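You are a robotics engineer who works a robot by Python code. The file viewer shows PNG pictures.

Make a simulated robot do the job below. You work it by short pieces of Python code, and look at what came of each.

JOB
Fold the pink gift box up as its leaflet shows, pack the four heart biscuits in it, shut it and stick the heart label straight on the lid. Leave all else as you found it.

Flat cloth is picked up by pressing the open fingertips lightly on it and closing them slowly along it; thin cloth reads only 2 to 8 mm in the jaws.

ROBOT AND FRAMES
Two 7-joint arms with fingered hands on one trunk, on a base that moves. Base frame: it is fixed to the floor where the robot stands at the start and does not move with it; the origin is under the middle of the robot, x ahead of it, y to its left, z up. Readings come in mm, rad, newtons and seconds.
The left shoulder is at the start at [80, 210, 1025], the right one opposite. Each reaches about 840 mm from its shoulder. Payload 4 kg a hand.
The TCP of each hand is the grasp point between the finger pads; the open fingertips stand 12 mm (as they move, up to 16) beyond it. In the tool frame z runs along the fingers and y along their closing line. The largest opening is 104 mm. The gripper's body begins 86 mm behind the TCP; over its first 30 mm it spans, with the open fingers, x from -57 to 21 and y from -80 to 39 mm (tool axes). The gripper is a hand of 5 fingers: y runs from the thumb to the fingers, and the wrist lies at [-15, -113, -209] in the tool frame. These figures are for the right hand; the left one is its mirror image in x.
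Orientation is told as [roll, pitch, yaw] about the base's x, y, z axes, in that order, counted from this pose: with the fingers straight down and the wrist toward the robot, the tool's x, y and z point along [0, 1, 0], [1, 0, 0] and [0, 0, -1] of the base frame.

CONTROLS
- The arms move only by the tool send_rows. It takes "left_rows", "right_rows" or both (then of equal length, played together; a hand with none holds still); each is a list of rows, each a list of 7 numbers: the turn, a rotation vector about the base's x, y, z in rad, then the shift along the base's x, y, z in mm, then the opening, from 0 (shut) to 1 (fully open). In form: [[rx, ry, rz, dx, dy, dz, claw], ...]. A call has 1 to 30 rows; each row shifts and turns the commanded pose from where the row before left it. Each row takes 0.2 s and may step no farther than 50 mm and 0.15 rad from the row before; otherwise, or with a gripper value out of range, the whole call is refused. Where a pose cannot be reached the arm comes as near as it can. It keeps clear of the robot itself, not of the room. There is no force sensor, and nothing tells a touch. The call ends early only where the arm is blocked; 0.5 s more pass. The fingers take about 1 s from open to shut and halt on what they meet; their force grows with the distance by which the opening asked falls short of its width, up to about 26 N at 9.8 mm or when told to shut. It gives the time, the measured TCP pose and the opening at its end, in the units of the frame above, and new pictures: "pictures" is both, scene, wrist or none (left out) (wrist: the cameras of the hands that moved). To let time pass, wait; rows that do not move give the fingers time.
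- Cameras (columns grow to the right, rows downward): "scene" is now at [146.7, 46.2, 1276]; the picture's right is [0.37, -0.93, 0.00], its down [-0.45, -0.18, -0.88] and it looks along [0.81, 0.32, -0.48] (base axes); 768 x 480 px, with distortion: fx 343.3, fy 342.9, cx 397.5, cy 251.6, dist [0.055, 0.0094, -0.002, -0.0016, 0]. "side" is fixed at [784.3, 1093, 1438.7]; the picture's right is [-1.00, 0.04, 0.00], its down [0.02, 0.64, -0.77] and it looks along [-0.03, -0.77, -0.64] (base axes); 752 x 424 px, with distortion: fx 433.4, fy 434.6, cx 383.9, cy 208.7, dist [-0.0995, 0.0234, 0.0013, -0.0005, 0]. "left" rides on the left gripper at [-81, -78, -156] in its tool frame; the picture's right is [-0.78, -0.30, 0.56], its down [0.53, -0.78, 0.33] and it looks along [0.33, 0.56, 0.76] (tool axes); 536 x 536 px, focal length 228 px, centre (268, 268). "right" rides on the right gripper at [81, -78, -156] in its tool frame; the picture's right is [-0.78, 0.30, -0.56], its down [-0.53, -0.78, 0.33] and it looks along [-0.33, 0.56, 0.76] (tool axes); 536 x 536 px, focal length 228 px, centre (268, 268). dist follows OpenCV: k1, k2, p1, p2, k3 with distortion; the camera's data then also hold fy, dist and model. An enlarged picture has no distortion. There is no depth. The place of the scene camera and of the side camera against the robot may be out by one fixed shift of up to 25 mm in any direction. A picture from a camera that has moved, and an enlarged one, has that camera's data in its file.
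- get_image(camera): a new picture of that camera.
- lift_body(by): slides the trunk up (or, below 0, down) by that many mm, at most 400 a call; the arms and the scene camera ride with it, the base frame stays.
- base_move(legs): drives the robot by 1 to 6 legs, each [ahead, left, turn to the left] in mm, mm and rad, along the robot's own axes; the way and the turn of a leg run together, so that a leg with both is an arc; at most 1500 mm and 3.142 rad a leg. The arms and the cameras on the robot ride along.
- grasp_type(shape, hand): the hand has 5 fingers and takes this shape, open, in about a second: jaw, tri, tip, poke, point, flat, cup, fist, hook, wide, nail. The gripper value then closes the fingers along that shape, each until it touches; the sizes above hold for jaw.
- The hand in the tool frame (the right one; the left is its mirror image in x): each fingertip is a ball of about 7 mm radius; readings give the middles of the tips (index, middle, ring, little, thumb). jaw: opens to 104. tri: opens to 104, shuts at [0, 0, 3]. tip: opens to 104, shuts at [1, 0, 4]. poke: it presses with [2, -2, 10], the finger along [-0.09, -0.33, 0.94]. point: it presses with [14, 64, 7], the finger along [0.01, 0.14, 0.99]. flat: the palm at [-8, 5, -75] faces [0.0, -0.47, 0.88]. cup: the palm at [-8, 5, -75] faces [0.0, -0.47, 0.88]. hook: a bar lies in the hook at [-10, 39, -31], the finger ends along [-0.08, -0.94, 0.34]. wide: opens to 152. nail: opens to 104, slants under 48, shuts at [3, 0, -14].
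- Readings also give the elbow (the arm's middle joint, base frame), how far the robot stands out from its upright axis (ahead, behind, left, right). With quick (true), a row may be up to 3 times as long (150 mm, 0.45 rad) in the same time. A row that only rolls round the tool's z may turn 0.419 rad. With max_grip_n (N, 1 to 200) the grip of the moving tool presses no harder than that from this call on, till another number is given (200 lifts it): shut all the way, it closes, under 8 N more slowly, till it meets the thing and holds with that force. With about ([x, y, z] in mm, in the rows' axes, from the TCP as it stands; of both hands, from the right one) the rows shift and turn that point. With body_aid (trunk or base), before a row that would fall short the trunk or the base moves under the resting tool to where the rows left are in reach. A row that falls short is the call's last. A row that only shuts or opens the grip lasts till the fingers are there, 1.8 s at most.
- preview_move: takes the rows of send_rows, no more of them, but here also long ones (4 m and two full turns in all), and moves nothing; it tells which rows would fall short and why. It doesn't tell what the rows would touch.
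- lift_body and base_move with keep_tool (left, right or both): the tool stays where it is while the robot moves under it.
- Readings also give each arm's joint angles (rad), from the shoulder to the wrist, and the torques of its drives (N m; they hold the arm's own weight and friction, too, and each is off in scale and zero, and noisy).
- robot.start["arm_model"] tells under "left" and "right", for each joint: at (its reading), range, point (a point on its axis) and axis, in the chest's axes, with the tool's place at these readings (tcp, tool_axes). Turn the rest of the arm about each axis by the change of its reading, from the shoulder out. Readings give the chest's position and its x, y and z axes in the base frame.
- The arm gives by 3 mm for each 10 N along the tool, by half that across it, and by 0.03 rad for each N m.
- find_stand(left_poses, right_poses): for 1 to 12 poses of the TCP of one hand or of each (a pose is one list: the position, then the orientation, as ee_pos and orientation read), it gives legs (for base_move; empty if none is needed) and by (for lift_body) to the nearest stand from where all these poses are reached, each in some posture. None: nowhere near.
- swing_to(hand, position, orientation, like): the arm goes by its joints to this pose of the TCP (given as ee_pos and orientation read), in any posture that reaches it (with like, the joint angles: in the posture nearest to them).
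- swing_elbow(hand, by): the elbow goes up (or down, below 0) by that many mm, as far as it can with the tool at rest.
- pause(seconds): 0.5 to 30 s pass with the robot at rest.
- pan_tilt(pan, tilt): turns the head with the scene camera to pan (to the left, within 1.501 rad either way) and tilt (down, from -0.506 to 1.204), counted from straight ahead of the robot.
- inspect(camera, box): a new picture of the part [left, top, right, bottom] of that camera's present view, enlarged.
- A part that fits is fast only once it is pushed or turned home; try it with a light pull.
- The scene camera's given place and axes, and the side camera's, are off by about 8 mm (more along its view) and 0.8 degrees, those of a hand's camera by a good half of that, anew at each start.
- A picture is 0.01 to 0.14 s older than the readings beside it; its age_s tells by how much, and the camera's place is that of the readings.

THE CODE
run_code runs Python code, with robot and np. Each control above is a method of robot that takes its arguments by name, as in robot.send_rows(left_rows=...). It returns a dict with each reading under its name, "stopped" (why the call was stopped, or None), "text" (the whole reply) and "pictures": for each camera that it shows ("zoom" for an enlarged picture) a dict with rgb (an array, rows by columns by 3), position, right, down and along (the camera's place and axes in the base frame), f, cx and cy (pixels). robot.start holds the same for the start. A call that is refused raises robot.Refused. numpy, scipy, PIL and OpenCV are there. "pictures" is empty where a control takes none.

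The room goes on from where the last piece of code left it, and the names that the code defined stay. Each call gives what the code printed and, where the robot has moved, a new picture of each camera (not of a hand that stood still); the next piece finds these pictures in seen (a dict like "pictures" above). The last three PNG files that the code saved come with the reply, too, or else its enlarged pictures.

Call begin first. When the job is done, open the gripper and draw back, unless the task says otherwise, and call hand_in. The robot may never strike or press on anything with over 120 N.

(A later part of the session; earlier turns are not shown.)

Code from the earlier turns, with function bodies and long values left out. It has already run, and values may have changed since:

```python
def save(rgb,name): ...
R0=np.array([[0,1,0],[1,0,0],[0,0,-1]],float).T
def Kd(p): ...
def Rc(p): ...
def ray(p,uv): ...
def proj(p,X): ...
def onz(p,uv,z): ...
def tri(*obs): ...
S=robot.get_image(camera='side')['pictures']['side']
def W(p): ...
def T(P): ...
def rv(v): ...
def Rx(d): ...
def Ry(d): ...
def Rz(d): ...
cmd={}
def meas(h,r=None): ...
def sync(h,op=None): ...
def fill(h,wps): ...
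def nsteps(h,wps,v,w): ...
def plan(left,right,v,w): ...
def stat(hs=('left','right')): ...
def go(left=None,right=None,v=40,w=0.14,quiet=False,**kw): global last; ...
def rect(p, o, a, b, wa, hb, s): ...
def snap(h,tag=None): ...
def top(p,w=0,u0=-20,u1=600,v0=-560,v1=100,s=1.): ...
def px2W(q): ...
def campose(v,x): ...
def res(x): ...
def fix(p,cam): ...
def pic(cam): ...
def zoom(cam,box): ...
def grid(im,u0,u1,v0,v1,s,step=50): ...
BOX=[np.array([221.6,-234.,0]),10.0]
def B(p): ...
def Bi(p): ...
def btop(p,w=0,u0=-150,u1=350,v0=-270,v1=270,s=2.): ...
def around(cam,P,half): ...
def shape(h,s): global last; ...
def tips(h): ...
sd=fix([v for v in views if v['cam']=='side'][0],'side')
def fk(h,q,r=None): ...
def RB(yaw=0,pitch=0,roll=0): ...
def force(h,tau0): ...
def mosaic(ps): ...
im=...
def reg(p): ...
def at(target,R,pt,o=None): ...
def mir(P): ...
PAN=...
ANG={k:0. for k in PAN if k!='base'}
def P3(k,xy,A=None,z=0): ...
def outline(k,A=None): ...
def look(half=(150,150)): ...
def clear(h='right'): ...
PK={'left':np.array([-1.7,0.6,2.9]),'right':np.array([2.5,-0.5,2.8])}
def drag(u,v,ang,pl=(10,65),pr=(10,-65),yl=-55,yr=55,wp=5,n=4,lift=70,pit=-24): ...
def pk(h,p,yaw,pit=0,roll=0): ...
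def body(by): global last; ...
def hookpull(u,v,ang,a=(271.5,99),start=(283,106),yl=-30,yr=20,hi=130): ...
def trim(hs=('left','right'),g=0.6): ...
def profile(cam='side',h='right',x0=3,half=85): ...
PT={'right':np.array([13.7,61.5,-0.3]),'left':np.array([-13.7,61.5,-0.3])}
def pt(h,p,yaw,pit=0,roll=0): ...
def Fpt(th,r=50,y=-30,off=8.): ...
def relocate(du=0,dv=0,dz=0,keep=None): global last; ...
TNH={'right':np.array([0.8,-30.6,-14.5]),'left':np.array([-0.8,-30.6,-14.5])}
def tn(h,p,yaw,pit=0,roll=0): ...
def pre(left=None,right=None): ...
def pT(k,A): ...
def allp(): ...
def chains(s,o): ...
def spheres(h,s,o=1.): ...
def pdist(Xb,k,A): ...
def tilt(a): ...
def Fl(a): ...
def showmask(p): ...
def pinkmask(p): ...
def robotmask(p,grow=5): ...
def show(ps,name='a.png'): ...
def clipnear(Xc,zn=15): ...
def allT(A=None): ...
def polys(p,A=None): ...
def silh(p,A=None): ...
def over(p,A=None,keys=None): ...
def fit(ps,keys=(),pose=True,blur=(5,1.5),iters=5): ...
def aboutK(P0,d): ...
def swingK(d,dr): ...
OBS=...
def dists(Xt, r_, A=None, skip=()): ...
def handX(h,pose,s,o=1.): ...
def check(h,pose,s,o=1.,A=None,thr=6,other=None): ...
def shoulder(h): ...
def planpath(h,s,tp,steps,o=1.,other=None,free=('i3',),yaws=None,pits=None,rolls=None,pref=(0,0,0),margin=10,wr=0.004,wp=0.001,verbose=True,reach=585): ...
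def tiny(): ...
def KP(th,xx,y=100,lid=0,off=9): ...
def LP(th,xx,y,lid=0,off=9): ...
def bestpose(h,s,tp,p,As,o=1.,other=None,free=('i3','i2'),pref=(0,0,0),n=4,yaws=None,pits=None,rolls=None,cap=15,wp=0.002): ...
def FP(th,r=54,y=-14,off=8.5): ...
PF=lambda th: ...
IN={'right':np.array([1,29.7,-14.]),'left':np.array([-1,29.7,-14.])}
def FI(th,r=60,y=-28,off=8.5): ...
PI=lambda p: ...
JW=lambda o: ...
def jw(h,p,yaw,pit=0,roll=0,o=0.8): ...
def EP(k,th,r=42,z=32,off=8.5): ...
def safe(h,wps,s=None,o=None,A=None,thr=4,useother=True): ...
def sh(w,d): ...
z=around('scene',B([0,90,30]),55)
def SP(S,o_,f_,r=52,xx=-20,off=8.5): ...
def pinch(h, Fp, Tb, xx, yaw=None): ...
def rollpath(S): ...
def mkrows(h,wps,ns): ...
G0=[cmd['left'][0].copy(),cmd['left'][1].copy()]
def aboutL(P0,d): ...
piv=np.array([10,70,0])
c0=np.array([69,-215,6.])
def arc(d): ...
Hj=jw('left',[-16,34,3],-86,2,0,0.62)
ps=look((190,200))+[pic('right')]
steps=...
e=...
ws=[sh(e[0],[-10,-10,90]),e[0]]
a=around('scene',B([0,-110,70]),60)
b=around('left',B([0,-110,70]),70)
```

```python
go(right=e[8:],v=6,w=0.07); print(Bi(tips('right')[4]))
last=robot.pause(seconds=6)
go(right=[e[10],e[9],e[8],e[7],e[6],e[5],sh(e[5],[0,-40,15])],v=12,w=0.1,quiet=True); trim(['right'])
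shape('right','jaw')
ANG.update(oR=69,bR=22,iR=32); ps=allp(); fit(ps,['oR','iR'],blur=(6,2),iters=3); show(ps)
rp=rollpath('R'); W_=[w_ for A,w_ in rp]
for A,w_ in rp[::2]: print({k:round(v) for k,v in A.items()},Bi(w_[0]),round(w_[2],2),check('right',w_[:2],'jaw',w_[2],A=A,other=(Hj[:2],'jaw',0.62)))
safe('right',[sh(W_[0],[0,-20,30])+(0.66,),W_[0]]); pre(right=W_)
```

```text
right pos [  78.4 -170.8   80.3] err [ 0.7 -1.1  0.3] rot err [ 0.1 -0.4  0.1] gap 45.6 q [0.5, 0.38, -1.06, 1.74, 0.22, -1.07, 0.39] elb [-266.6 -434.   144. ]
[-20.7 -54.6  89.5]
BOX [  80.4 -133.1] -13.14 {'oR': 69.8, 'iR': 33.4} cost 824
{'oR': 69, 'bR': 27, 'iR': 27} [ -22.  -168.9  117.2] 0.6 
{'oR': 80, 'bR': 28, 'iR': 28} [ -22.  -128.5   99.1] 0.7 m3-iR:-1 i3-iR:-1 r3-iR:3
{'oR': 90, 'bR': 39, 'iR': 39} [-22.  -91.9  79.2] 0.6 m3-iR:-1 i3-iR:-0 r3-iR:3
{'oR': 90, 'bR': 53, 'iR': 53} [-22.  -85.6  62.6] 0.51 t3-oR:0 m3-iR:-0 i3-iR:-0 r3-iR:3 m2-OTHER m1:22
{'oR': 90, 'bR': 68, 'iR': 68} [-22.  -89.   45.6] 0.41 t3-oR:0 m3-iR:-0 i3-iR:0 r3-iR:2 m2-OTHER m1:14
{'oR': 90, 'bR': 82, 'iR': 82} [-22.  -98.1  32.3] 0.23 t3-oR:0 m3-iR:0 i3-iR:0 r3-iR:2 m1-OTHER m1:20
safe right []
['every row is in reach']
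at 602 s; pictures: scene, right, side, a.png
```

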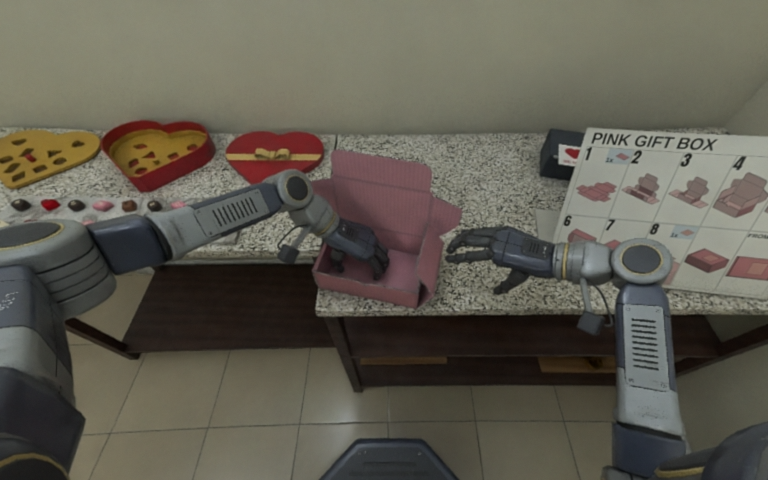

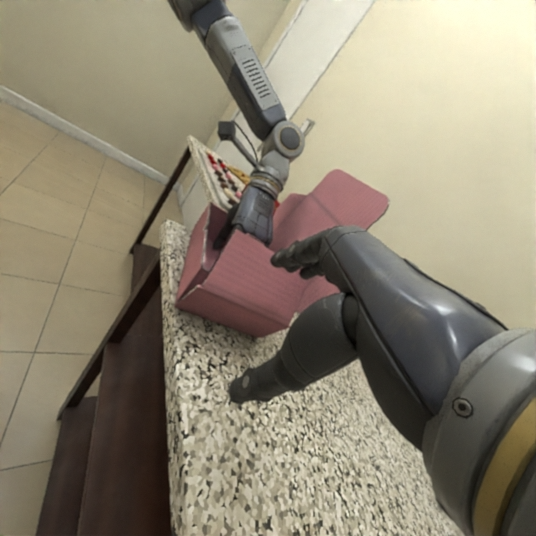

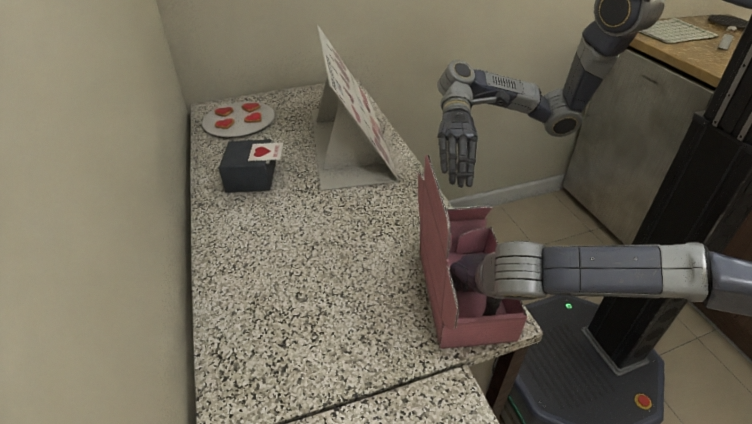

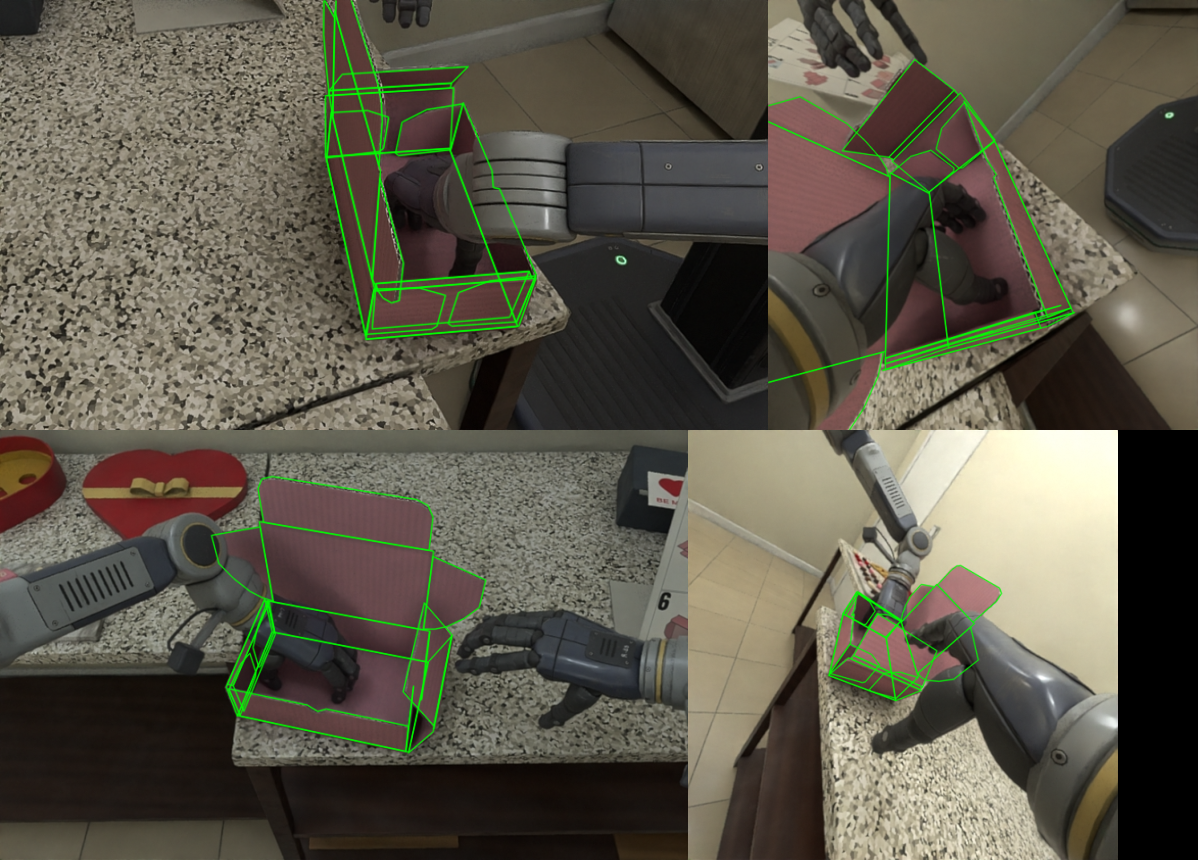

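```python
go(right=[sh(W_[0],[0,-20,30])+(0.66,),W_[0][:2]+(0.66,)],v=25,quiet=True); trim(['right'])
go(right=W_[1:6],v=8,w=0.08,quiet=True)
go(right=W_[6:8],v=6,w=0.06,quiet=True)
b=around('right',B([-60,-95,50]),70)
for w_ in (W_[8],W_[9],pinch('right',(-80.5,32),(-117,33),-22),pinch('right',(-88,32),(-116.5,34),-22),at(B([-22,-104,34]),RB(90,0),[0,0,3],0.06),at(B([-22,-105,35]),RB(90,0),[0,0,3],0.0)):
    go(right=[w_],v=5,w=0.05,quiet=True); last=robot.pause(seconds=0.5); print(Bi(tips('right')[0]),Bi(tips('right')[1]),Bi(tips('right')[4]),last['right_finger_gap'],round(w_[2]*104,1),meas('right')[0]-cmd['right'][0])
ANG.update(oR=90,bR=90,iR=90,eFR=90,eKR=90)
a=around('scene',B([-30,-90,50]),50); c=around('left',B([-10,-100,10]),40)
save(np.hstack([a['rgb'],b['rgb'][:480],c['rgb'][:480]]),'b.png')
```

```text
[-28.8 -60.5  42.5] [-11.4 -60.2  42.8] [ -22.  -117.1   38.6] 42.0 42.4 [-0.2  0.5 -1.5]
[-29.5 -73.2  31.7] [-12.7 -71.9  32.1] [ -24.  -116.5   34. ] 32.6 33.1 [-1.6 -1.4 -2. ]
[-29.8 -79.7  31.2] [-13.4 -79.6  30.5] [ -23.7 -114.    33.1] 24.9 22.5 [-1.7  1.9 -1.1]
[-28.6 -83.4  30.4] [-12.4 -82.6  30. ] [ -22.9 -115.1   33.2] 20.0 14.6 [-0.6  2.2 -1.6]
[-29.1 -95.7  30.4] [-11.4 -94.5  31.7] [ -24.3 -113.8   32.4] 11.7 6.2 [-0.8 -1.1 -3.5]
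[-28.6 -95.9  30.8] [-12.  -95.1  31.5] [ -23.  -113.6   31.9] 9.2 0.0 [-0.2 -0.5 -4.1]
at 620 s; pictures: scene, right, side, b.png
```

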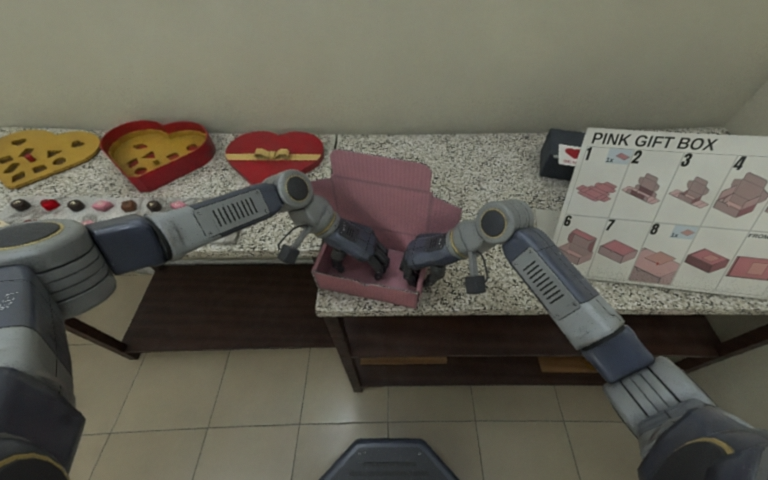

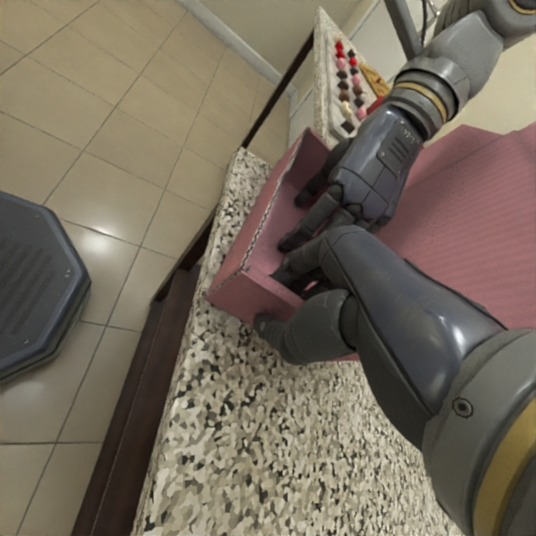

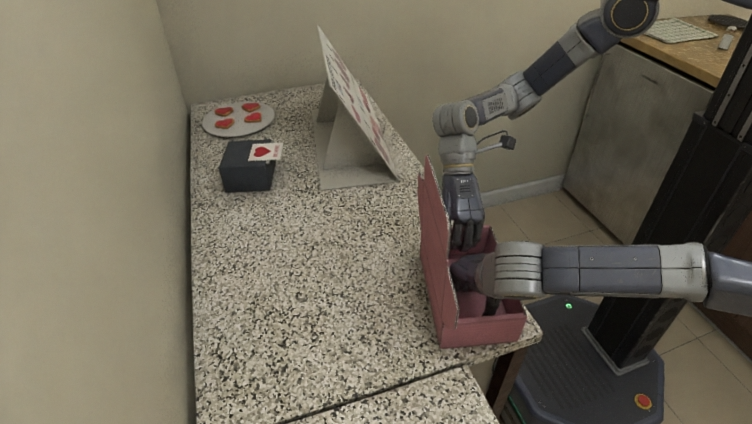

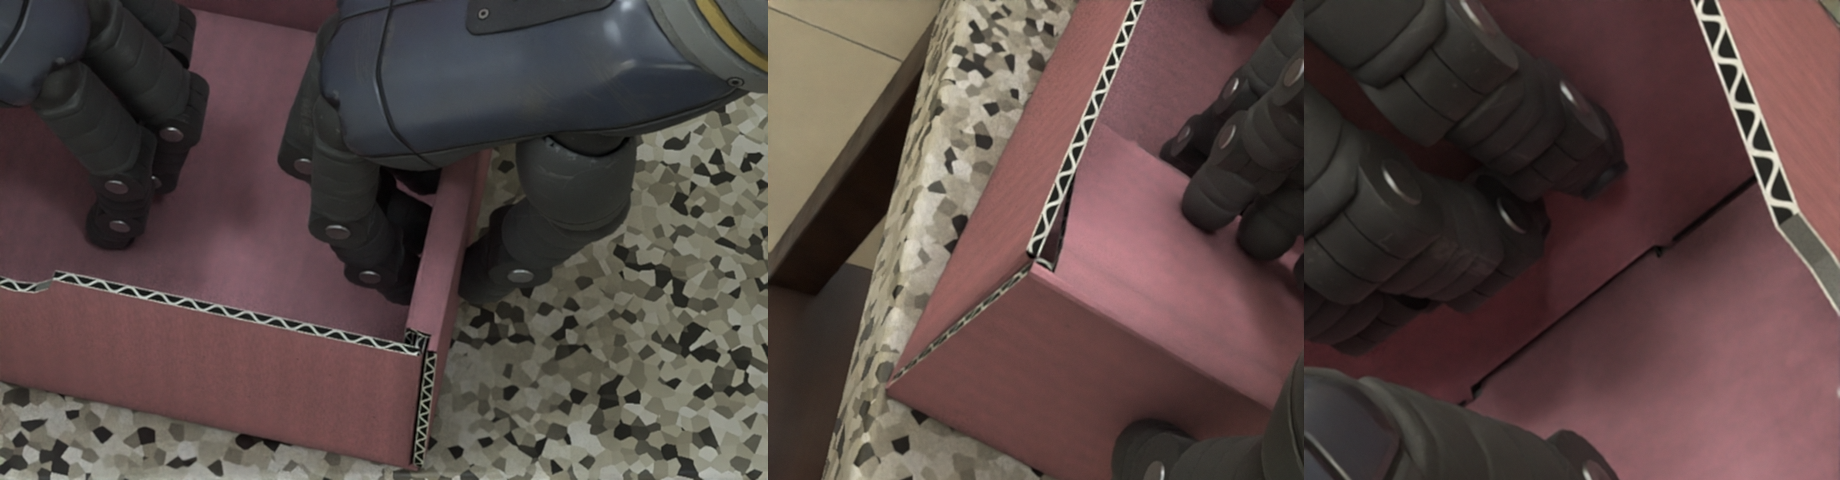

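```python
go(right=[at(B([-22,-105,30]),RB(90,0),[0,0,3],0.0),at(B([-22,-105,27]),RB(90,0),[0,0,3],0.0)],v=2,quiet=True); last=robot.pause(seconds=6); print(last['right_finger_gap'],meas('right')[0]-cmd['right'][0])
go(right=[at(B([-22,-105,31]),RB(90,0),[0,0,3],0.0)],quiet=True)
for o_ in (0.12,0.22,0.35): go(right=[(None,None,o_)],quiet=True)
go(right=[sh(cmd['right'],[0,0,75]),sh(cmd['right'],[-30,-60,130])],v=20,quiet=True)
c=around('left',B([0,-100,10]),45)
go(left=[sh(cmd['left'],[0,0,20])],v=10,quiet=True); go(left=[sh(cmd['left'],[-5,0,90]),sh(cmd['left'],[-30,130,130])],v=25,quiet=True); trim()
ps=allp(); fit(ps,['K','lid','F','fL'],blur=(4,1.5),iters=3)
a=around('scene',B([0,0,50]),85); d=around('right',B([0,100,10]),30)
save(np.hstack([a['rgb'],c['rgb'][:480],d['rgb'][:480]]),'b.png')
```

```text
9.8 [-1.4  0.4  2.5]
BOX [  80.1 -131.9] -13.39 {'K': 91.6, 'lid': -4.9, 'F': 90.5, 'fL': 1.2} cost 261
at 637 s; pictures: scene, right, left, side, b.png
```

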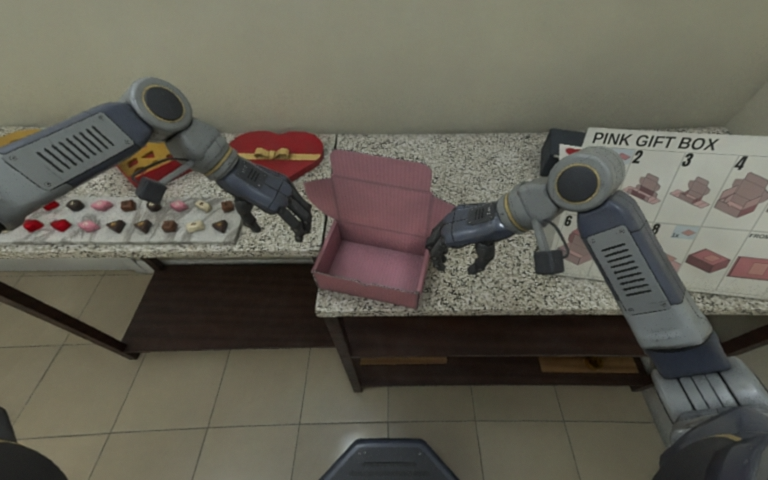

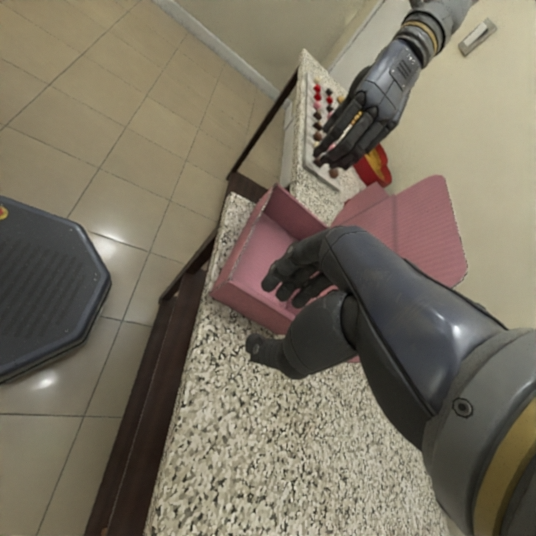

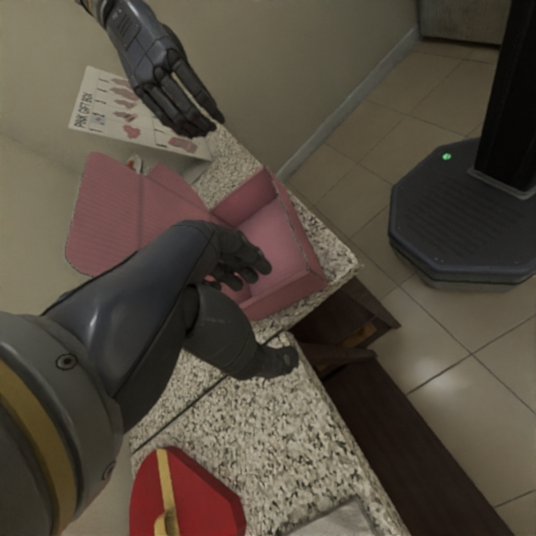

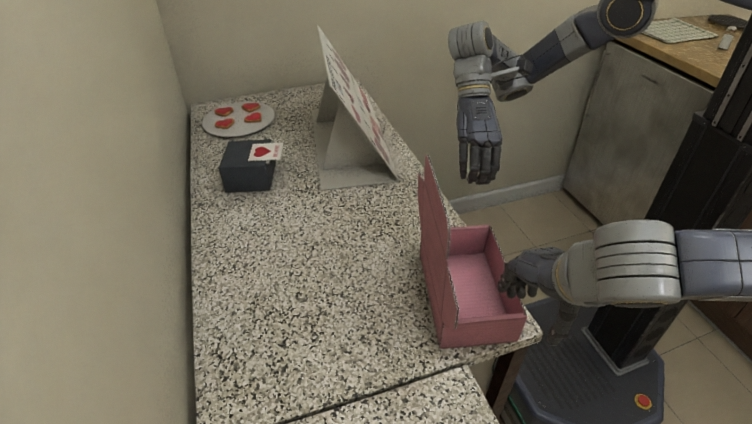

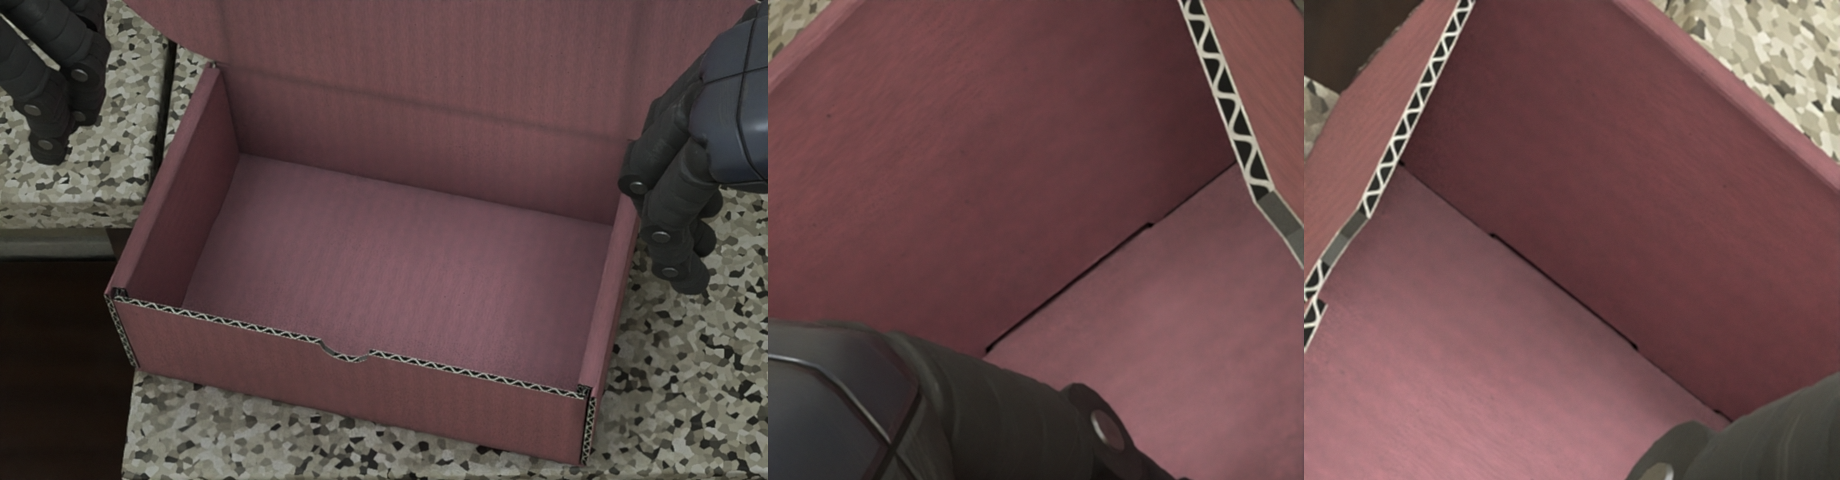

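```python
shape('left','point'); shape('right','point')
l=lambda x_,z_: pt('left',[x_,85,z_],-12,-20); r2=lambda x_,z_: pt('right',[x_,-85,z_],12,-20)
wl=[l(-100,130),l(-92,22)]; wr=[r2(-100,130),r2(-92,22)]
safe('left',wl); safe('right',wr); print(check('left',wl[1][:2],'point',other=(wr[1][:2],'point')))
pre(left=wl,right=wr); tiny()
```

```text
safe left []
safe right []

['every row is in reach']
at 641 s; pictures: scene, right, left, side, t.png
```

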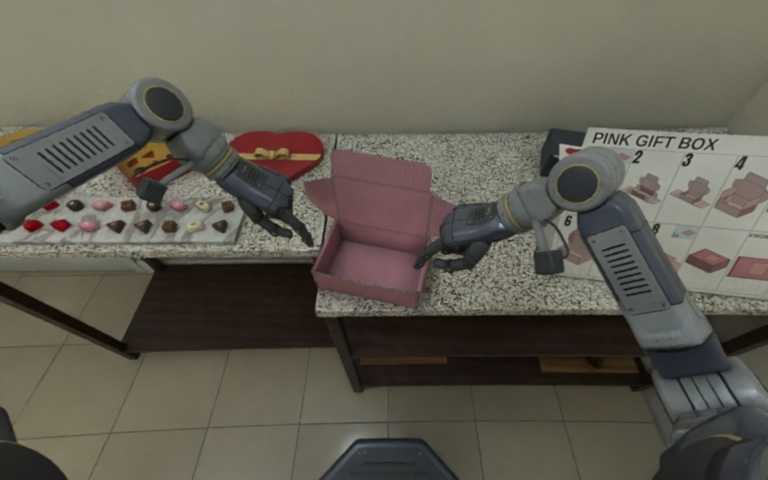

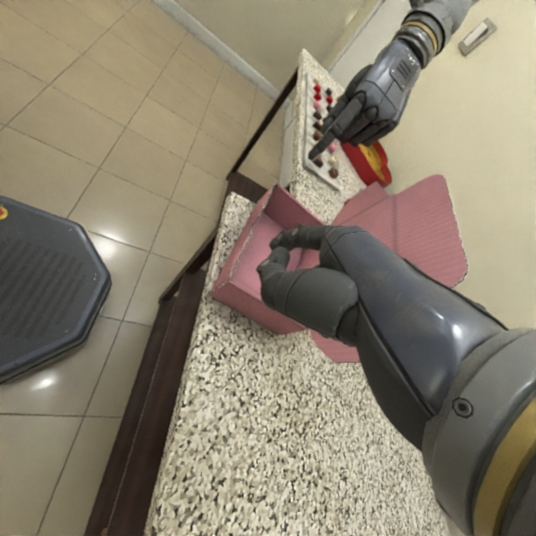

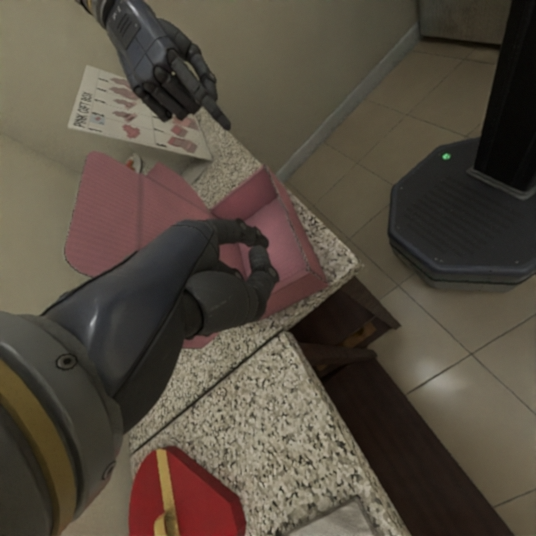

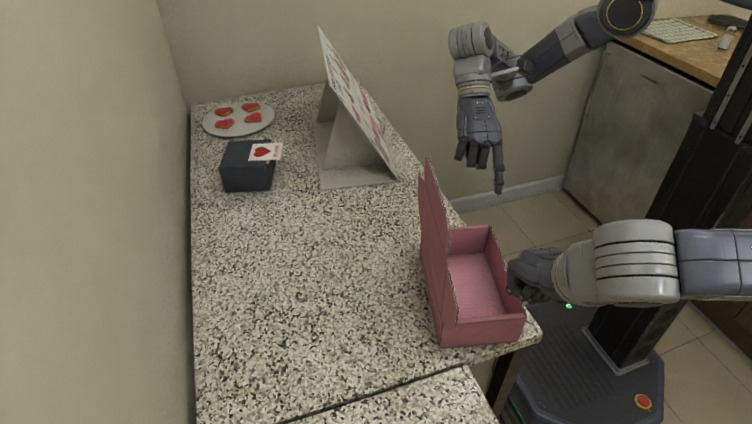

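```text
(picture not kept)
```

```python
go(left=wl,right=wr,v=25,quiet=True); trim()
L=[l(-76,20)];Rr=[r2(-76,20)]
for c,a_ in (((105,-138),-13.4),((122,-142),-7),((135,-144),0)):
    BOX[0]=np.array([*c,0.]);BOX[1]=a_; L.append(l(-75,20)); Rr.append(r2(-75,20))
go(left=L,right=Rr,v=6,w=0.04)
go(left=[l(-100,25),pt('left',[-110,170,150],-40,-10)],right=[r2(-100,25),pt('right',[-110,-170,170],30,-10)],v=25,quiet=True)
ps=allp(); fit(ps,['K','lid'],blur=(6,1.5),iters=3)
z=zoom('side',[180,75,310,205]); 
im=grid(top(z,12,300,580,-1130,-780,2.5),300,580,-1130,-780,2.5); save(im,'a.png')
```

```text
left pos [  6.6 -33.   -1.8] err [ 0.2  0.6 -0.5] rot err [ 0.1 -0.4 -0.1] gap 96.1 q [1.65, 0.61, -2.39, 1.86, -0.42, -0.65, 1.04] elb [-373.5  233.9  187.4]
right pos [   4.7 -253.6   -2.3] err [-1.7  0.8 -1. ] rot err [ 0.4 -0.2  0.1] gap 0.1 q [1.02, 0.9, -2.35, 1.84, -0.48, -0.96, 1.66] elb [-234.7 -586.5  249.4]
STOP None ["left hand out of reach, approached as far as the arm can: row 10 (row 10: the arm would meet the robot's body; short by 16.0 mm and 0.052 rad)"]
left pos [-13.2  66.4 126.4] err [0. 0. 0.] rot err [0. 0. 0.] gap 96.1 q [1.31, 1.8, -2.26, 2.06, 0.39, -0.05, 1.09] elb [-287.6  330.7  507.2]
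right pos [ -23.3 -355.5  156.7] err [0. 0. 0.] rot err [0. 0. 0.] gap 0.1 q [1.35, 1.71, -2.06, 2.22, 0.67, -0.39, 0.92] elb [-302.9 -660.8  477. ]
Traceback (most recent call last):
  File "code94", line 7, in <module>
    go(left=[l(-100,25),pt('left',[-110,170,150],-40,-10)],right=[r2(-100,25),pt('right',[-110,-170,170],30,-10)],v=25,quiet=True)
    ~~^^^^^^^^^^^^^^^^^^^^^^^^^^^^^^^^^^^^^^^^^^^^^^^^^^^^^^^^^^^^^^^^^^^^^^^^^^^^^^^^^^^^^^^^^^^^^^^^^^^^^^^^^^^^^^^^^^^^^^^^^^^^
  File "code8", line 53, in go
    stat(H); raise RuntimeError('stopped')
             ^^^^^^^^^^^^^^^^^^^^^^^^^^^^^
RuntimeError: stopped
at 653 s; pictures: scene, right, left, side
```

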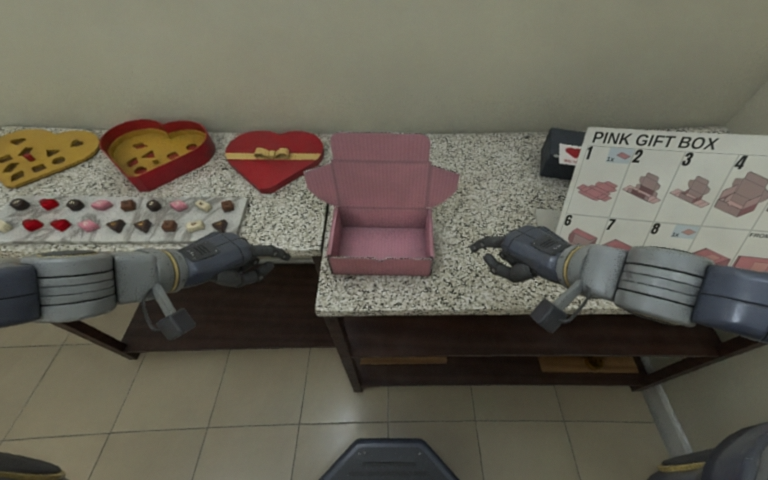

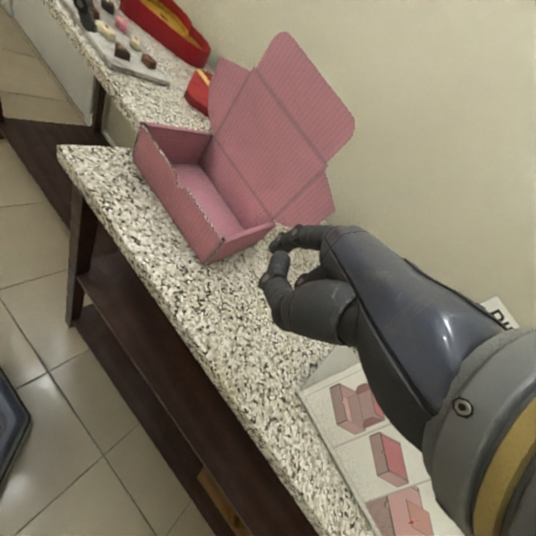

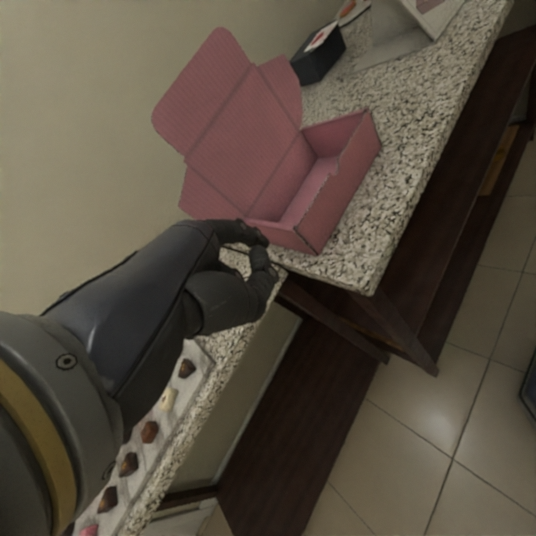

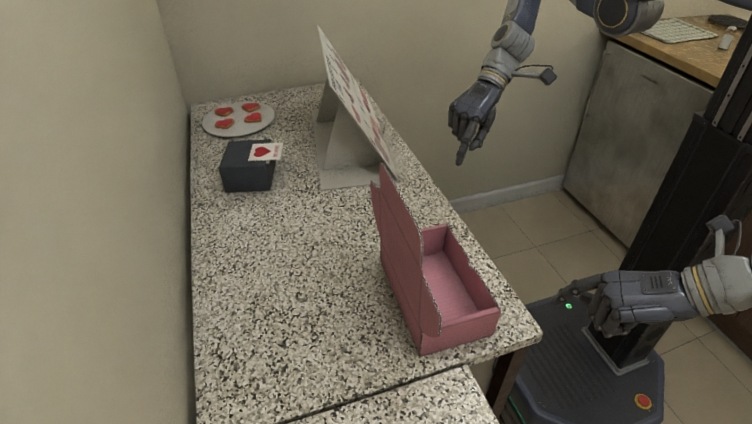

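```python
go(left=[([40,90,130],Rz(-45)@Ry(10)@R0)]); trim(g=1)
ps=allp(); fit(ps,['K','lid'],blur=(6,1.5),iters=3)
z=zoom('side',[185,85,300,150]); 
im=grid(top(z,16,300,580,-1130,-780,2.5),300,580,-1130,-780,2.5); save(im,'a.png')
z2=zoom('side',[205,125,305,200]); z3=around('scene',[430,-600,70],40)
save(np.hstack([z2['rgb'],z3['rgb'][:421]]),'b.png')
print(T(onz(S,(191,106),800.8)),T(onz(sd,(450,212),0)),T(onz(sd,(560,190),0)))
```

```text
left pos [ 40.1  90.  131.6] err [ 0.1 -0.   1.6] rot err [-0.1  0.2  0.3] gap 96.1 q [1.1, 1.68, -1.92, 1.71, 1.78, -0.75, -0.28] elb [-229.2  321.3  464.9]
BOX [ 137.7 -146.7] -1.05 {'K': 90.6, 'lid': -3.3} cost 340
[  589.2 -1125.1     0. ] [ -480.  -1181.6  -800.8] [-1146.8 -1157.8  -800.8]
at 655 s; pictures: scene, left, side, a.png, b.png
```

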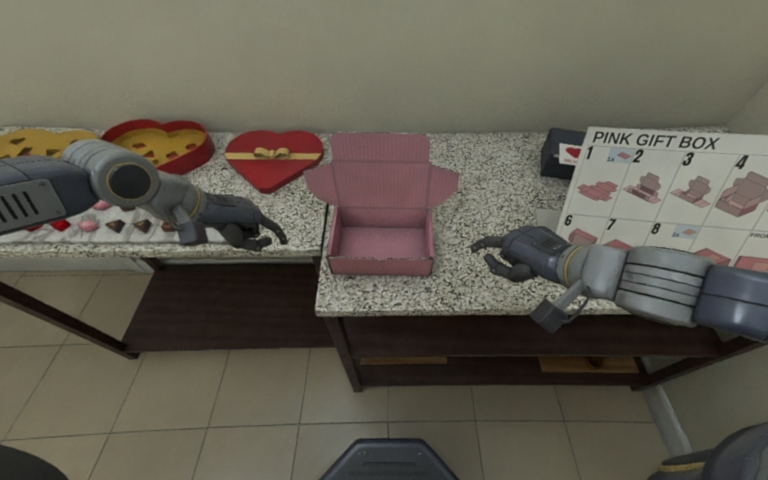

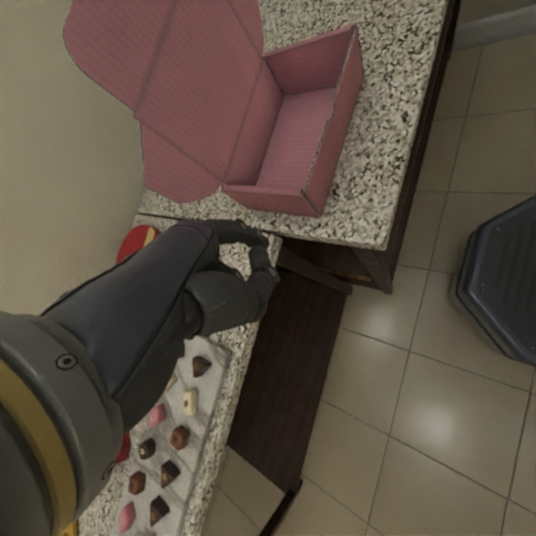

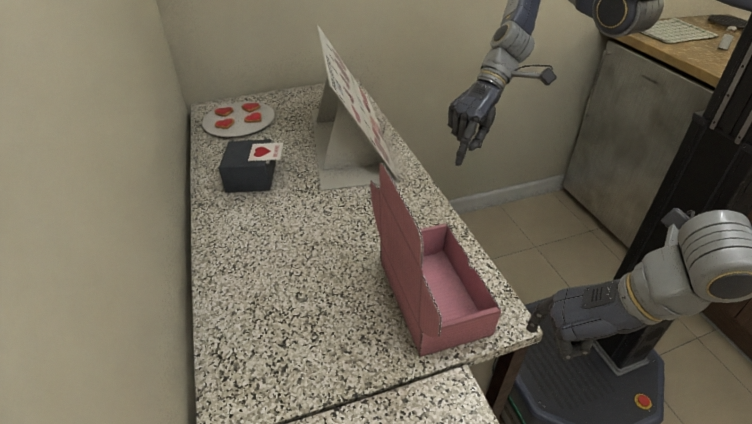

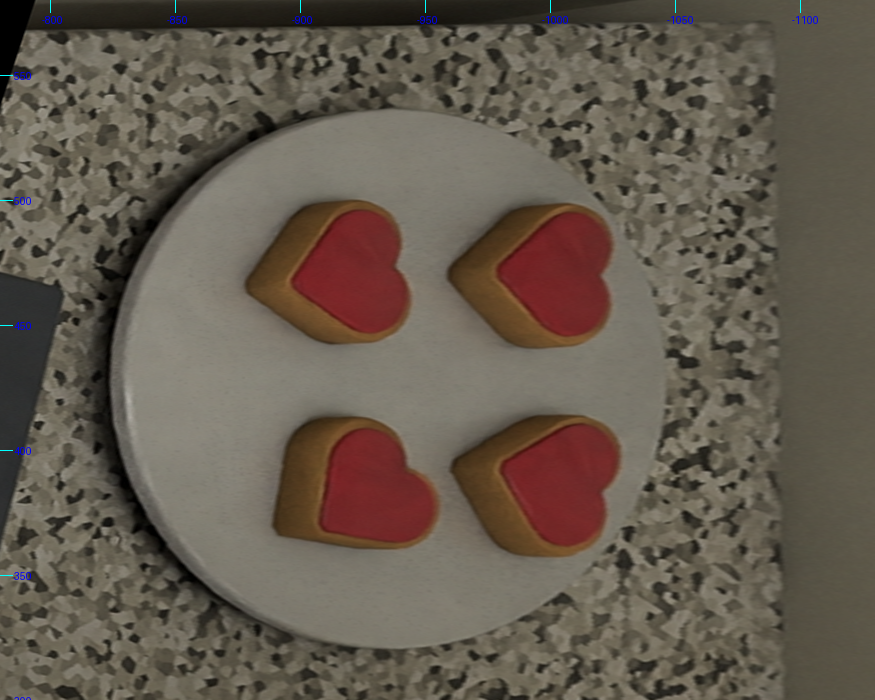

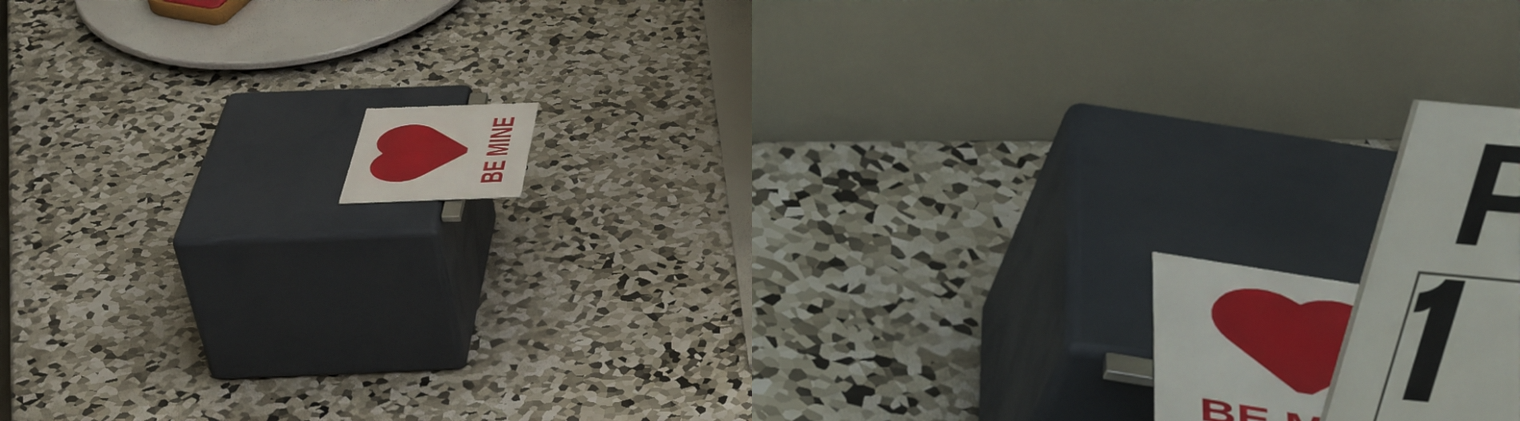

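```python
stat()
print(BOX, ANG)
import inspect as _i
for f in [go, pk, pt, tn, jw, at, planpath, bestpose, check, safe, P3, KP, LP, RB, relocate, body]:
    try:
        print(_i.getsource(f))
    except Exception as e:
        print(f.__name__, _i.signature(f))
print(PAN)
p=pic('scene'); save(p['rgb'],'a.png')
p=pic('side'); save(p['rgb'],'b.png')
```

```text
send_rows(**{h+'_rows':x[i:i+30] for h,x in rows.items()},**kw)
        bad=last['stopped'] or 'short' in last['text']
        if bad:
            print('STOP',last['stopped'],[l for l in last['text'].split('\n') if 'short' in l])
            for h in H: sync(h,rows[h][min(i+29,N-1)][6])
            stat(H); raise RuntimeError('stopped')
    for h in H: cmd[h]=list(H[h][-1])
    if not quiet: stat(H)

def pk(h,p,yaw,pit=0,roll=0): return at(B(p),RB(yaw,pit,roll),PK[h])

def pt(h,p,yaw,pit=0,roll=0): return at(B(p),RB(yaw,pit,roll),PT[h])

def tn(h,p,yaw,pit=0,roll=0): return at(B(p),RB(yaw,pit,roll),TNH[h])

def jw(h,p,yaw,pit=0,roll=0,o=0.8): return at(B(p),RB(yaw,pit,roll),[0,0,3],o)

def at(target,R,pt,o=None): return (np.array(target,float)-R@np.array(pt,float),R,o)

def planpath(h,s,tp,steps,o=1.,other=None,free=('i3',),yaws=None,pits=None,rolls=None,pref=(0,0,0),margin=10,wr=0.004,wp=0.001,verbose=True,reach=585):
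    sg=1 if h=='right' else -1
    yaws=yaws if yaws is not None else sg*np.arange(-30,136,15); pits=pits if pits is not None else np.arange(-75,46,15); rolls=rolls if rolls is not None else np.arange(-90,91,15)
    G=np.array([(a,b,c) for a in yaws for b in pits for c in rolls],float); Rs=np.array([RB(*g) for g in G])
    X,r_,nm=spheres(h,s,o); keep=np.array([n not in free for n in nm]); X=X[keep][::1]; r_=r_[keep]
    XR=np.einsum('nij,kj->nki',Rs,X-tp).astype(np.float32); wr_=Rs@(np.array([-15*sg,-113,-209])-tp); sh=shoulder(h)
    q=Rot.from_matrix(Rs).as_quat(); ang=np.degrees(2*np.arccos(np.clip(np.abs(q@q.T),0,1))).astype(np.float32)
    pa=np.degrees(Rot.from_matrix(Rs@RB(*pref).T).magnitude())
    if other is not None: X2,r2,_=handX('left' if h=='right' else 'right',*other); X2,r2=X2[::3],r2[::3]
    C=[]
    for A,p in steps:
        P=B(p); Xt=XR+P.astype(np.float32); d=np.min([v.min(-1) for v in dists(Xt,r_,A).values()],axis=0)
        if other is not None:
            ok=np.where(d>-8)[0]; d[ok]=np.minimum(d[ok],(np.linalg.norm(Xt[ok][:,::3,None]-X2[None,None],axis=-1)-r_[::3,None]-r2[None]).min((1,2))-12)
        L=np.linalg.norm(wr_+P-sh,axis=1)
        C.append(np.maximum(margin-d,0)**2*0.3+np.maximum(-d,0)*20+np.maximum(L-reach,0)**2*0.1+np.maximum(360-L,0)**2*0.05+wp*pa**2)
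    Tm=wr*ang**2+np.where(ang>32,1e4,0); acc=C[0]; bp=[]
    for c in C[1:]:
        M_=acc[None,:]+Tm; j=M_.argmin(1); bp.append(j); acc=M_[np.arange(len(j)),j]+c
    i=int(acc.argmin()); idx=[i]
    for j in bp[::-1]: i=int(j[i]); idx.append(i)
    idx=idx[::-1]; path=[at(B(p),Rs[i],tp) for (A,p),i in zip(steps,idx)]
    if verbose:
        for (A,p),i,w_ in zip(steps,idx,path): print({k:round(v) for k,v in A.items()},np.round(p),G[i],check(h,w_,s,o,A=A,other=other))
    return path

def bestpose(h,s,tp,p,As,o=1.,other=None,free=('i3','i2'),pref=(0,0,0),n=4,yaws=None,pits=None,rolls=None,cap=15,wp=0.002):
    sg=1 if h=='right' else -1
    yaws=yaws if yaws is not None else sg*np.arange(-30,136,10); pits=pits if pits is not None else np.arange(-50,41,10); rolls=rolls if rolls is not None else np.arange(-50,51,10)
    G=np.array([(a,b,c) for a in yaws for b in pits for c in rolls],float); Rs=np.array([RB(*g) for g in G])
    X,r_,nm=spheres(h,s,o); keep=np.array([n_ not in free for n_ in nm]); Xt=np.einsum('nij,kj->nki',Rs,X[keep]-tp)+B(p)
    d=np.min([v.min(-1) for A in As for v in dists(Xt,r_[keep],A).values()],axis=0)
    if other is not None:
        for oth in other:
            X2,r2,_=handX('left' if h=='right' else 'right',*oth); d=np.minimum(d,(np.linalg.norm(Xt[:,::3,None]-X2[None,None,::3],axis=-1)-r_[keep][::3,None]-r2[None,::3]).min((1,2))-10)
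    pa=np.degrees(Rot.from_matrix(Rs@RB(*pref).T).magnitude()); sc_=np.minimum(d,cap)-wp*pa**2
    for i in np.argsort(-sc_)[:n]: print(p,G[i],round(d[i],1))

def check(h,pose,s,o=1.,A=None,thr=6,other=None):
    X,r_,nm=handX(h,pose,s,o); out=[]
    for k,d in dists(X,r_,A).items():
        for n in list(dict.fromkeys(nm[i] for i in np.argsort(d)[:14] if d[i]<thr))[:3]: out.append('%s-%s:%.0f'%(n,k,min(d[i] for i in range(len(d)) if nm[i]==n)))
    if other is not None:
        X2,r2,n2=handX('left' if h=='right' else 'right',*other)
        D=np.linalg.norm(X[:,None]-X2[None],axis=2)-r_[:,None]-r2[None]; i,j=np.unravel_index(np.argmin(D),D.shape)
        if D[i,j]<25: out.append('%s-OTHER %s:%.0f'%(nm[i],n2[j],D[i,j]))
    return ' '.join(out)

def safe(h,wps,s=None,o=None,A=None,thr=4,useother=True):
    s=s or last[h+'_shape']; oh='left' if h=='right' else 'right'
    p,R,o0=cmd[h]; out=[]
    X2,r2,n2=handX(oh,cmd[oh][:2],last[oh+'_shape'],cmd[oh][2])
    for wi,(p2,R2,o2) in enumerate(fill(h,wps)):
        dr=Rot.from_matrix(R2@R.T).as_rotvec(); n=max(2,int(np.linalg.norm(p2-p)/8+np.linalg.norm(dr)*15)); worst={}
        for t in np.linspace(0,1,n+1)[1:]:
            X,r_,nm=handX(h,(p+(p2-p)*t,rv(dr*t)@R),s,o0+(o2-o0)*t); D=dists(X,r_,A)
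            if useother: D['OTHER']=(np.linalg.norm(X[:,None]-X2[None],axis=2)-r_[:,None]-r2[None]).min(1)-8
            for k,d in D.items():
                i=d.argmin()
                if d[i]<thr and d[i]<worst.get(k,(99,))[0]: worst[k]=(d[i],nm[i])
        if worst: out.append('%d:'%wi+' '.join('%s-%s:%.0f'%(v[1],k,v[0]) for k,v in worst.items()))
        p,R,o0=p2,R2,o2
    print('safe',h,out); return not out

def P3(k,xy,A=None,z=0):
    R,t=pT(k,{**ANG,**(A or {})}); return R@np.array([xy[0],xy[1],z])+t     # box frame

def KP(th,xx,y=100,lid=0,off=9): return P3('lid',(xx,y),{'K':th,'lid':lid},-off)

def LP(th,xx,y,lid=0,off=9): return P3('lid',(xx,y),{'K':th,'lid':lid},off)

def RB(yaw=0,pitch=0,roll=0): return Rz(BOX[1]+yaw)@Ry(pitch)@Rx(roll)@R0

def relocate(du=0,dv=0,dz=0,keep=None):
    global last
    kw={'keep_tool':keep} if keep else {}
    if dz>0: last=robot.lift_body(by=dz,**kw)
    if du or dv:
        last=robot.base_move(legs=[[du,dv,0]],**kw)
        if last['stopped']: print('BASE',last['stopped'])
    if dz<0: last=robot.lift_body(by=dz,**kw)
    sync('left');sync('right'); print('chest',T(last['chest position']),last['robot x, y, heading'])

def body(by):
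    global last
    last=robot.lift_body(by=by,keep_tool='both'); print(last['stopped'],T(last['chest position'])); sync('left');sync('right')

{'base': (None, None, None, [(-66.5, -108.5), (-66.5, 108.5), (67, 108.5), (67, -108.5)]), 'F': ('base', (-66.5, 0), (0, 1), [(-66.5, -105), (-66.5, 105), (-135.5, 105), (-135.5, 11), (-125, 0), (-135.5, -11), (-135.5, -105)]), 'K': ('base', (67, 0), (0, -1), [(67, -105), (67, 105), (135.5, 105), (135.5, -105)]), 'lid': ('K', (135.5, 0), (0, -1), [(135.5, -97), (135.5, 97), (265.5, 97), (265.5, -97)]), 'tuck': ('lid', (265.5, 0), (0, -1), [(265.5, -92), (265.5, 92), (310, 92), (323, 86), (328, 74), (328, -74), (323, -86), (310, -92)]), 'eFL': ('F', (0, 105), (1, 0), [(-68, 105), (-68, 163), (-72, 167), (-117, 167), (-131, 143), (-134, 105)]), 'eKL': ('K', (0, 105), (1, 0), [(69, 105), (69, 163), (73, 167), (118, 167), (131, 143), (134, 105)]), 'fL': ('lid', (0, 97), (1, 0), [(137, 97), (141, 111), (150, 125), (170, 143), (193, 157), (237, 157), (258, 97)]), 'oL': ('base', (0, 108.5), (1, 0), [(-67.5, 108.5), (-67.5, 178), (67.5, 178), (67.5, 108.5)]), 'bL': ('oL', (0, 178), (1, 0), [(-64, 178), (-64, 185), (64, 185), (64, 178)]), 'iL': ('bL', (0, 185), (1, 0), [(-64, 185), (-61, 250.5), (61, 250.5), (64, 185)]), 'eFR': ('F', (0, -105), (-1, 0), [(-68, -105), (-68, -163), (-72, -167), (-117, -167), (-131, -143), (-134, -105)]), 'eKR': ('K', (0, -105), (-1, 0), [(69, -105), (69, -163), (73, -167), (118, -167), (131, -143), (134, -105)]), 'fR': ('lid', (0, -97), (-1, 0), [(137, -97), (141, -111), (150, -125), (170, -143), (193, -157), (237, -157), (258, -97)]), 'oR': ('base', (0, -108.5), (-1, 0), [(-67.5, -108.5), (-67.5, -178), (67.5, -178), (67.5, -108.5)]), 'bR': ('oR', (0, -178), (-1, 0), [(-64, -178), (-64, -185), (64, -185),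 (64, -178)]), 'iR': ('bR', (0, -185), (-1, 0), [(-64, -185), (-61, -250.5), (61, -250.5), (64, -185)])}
at 655 s; pictures: a.png, b.png
```

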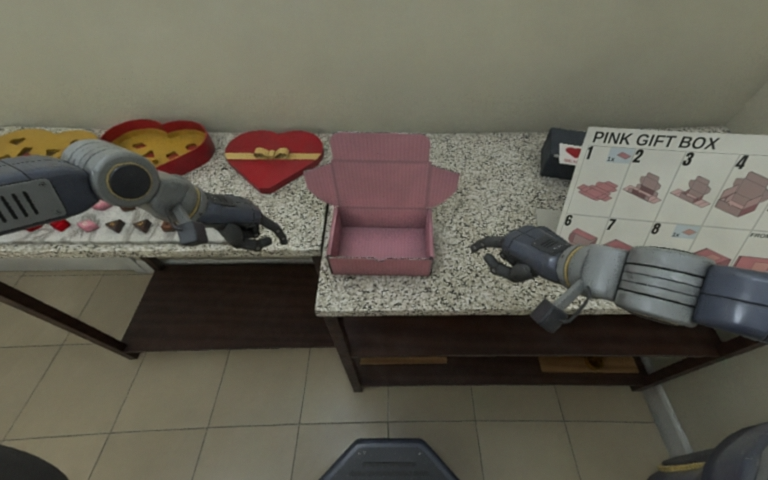

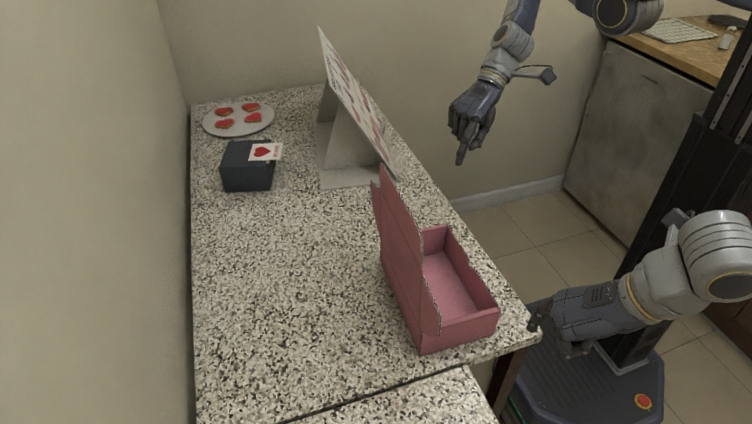

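```python
stat()
print(BOX, ANG)
print(PK,PT,TNH,IN)
print(OBS)
```

```text
left pos [ 40.1  90.  131.6] err [0. 0. 0.] rot err [-0.1  0.2  0.3] gap 96.1 q [1.1, 1.68, -1.92, 1.71, 1.78, -0.75, -0.28] elb [-229.2  321.3  464.9]
right pos [ -22.9 -355.9  156.8] err [0. 0. 0.] rot err [-0.1 -0.1 -0. ] gap 0.1 q [1.35, 1.72, -2.06, 2.22, 0.67, -0.39, 0.92] elb [-301.3 -664.3  475.1]
[array([ 137.7, -146.7,    0. ]), np.float64(-1.0533729836049437)] {'F': 90.50106571117311, 'K': 90.6153707450154, 'lid': -3.3397854391368473, 'tuck': 0.0, 'eFL': 90, 'eKL': 90, 'fL': 1.2412195271312887, 'oL': 90, 'bL': 90, 'iL': 90, 'eFR': 90, 'eKR': 90, 'fR': 0.0, 'oR': 90, 'bR': 90, 'iR': 90, 'bz': 0, 'brx': 0, 'bry': 0}
{'left': array([-1.7,  0.6,  2.9]), 'right': array([ 2.5, -0.5,  2.8])} {'right': array([13.7, 61.5, -0.3]), 'left': array([-13.7,  61.5,  -0.3])} {'right': array([  0.8, -30.6, -14.5]), 'left': array([ -0.8, -30.6, -14.5])} {'right': array([  1. ,  29.7, -14. ]), 'left': array([ -1. ,  29.7, -14. ])}
[(array([310,  30,   0]), array([575, 305,  55])), (array([155, 185,   0]), array([305, 700,  28])), (array([330, 320,   0]), array([590, 640,  55])), (array([  570, -1300,     0]), array([ 900, 1000, 1500]))]
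at 655 s; pictures: none, as the robot has not moved
```

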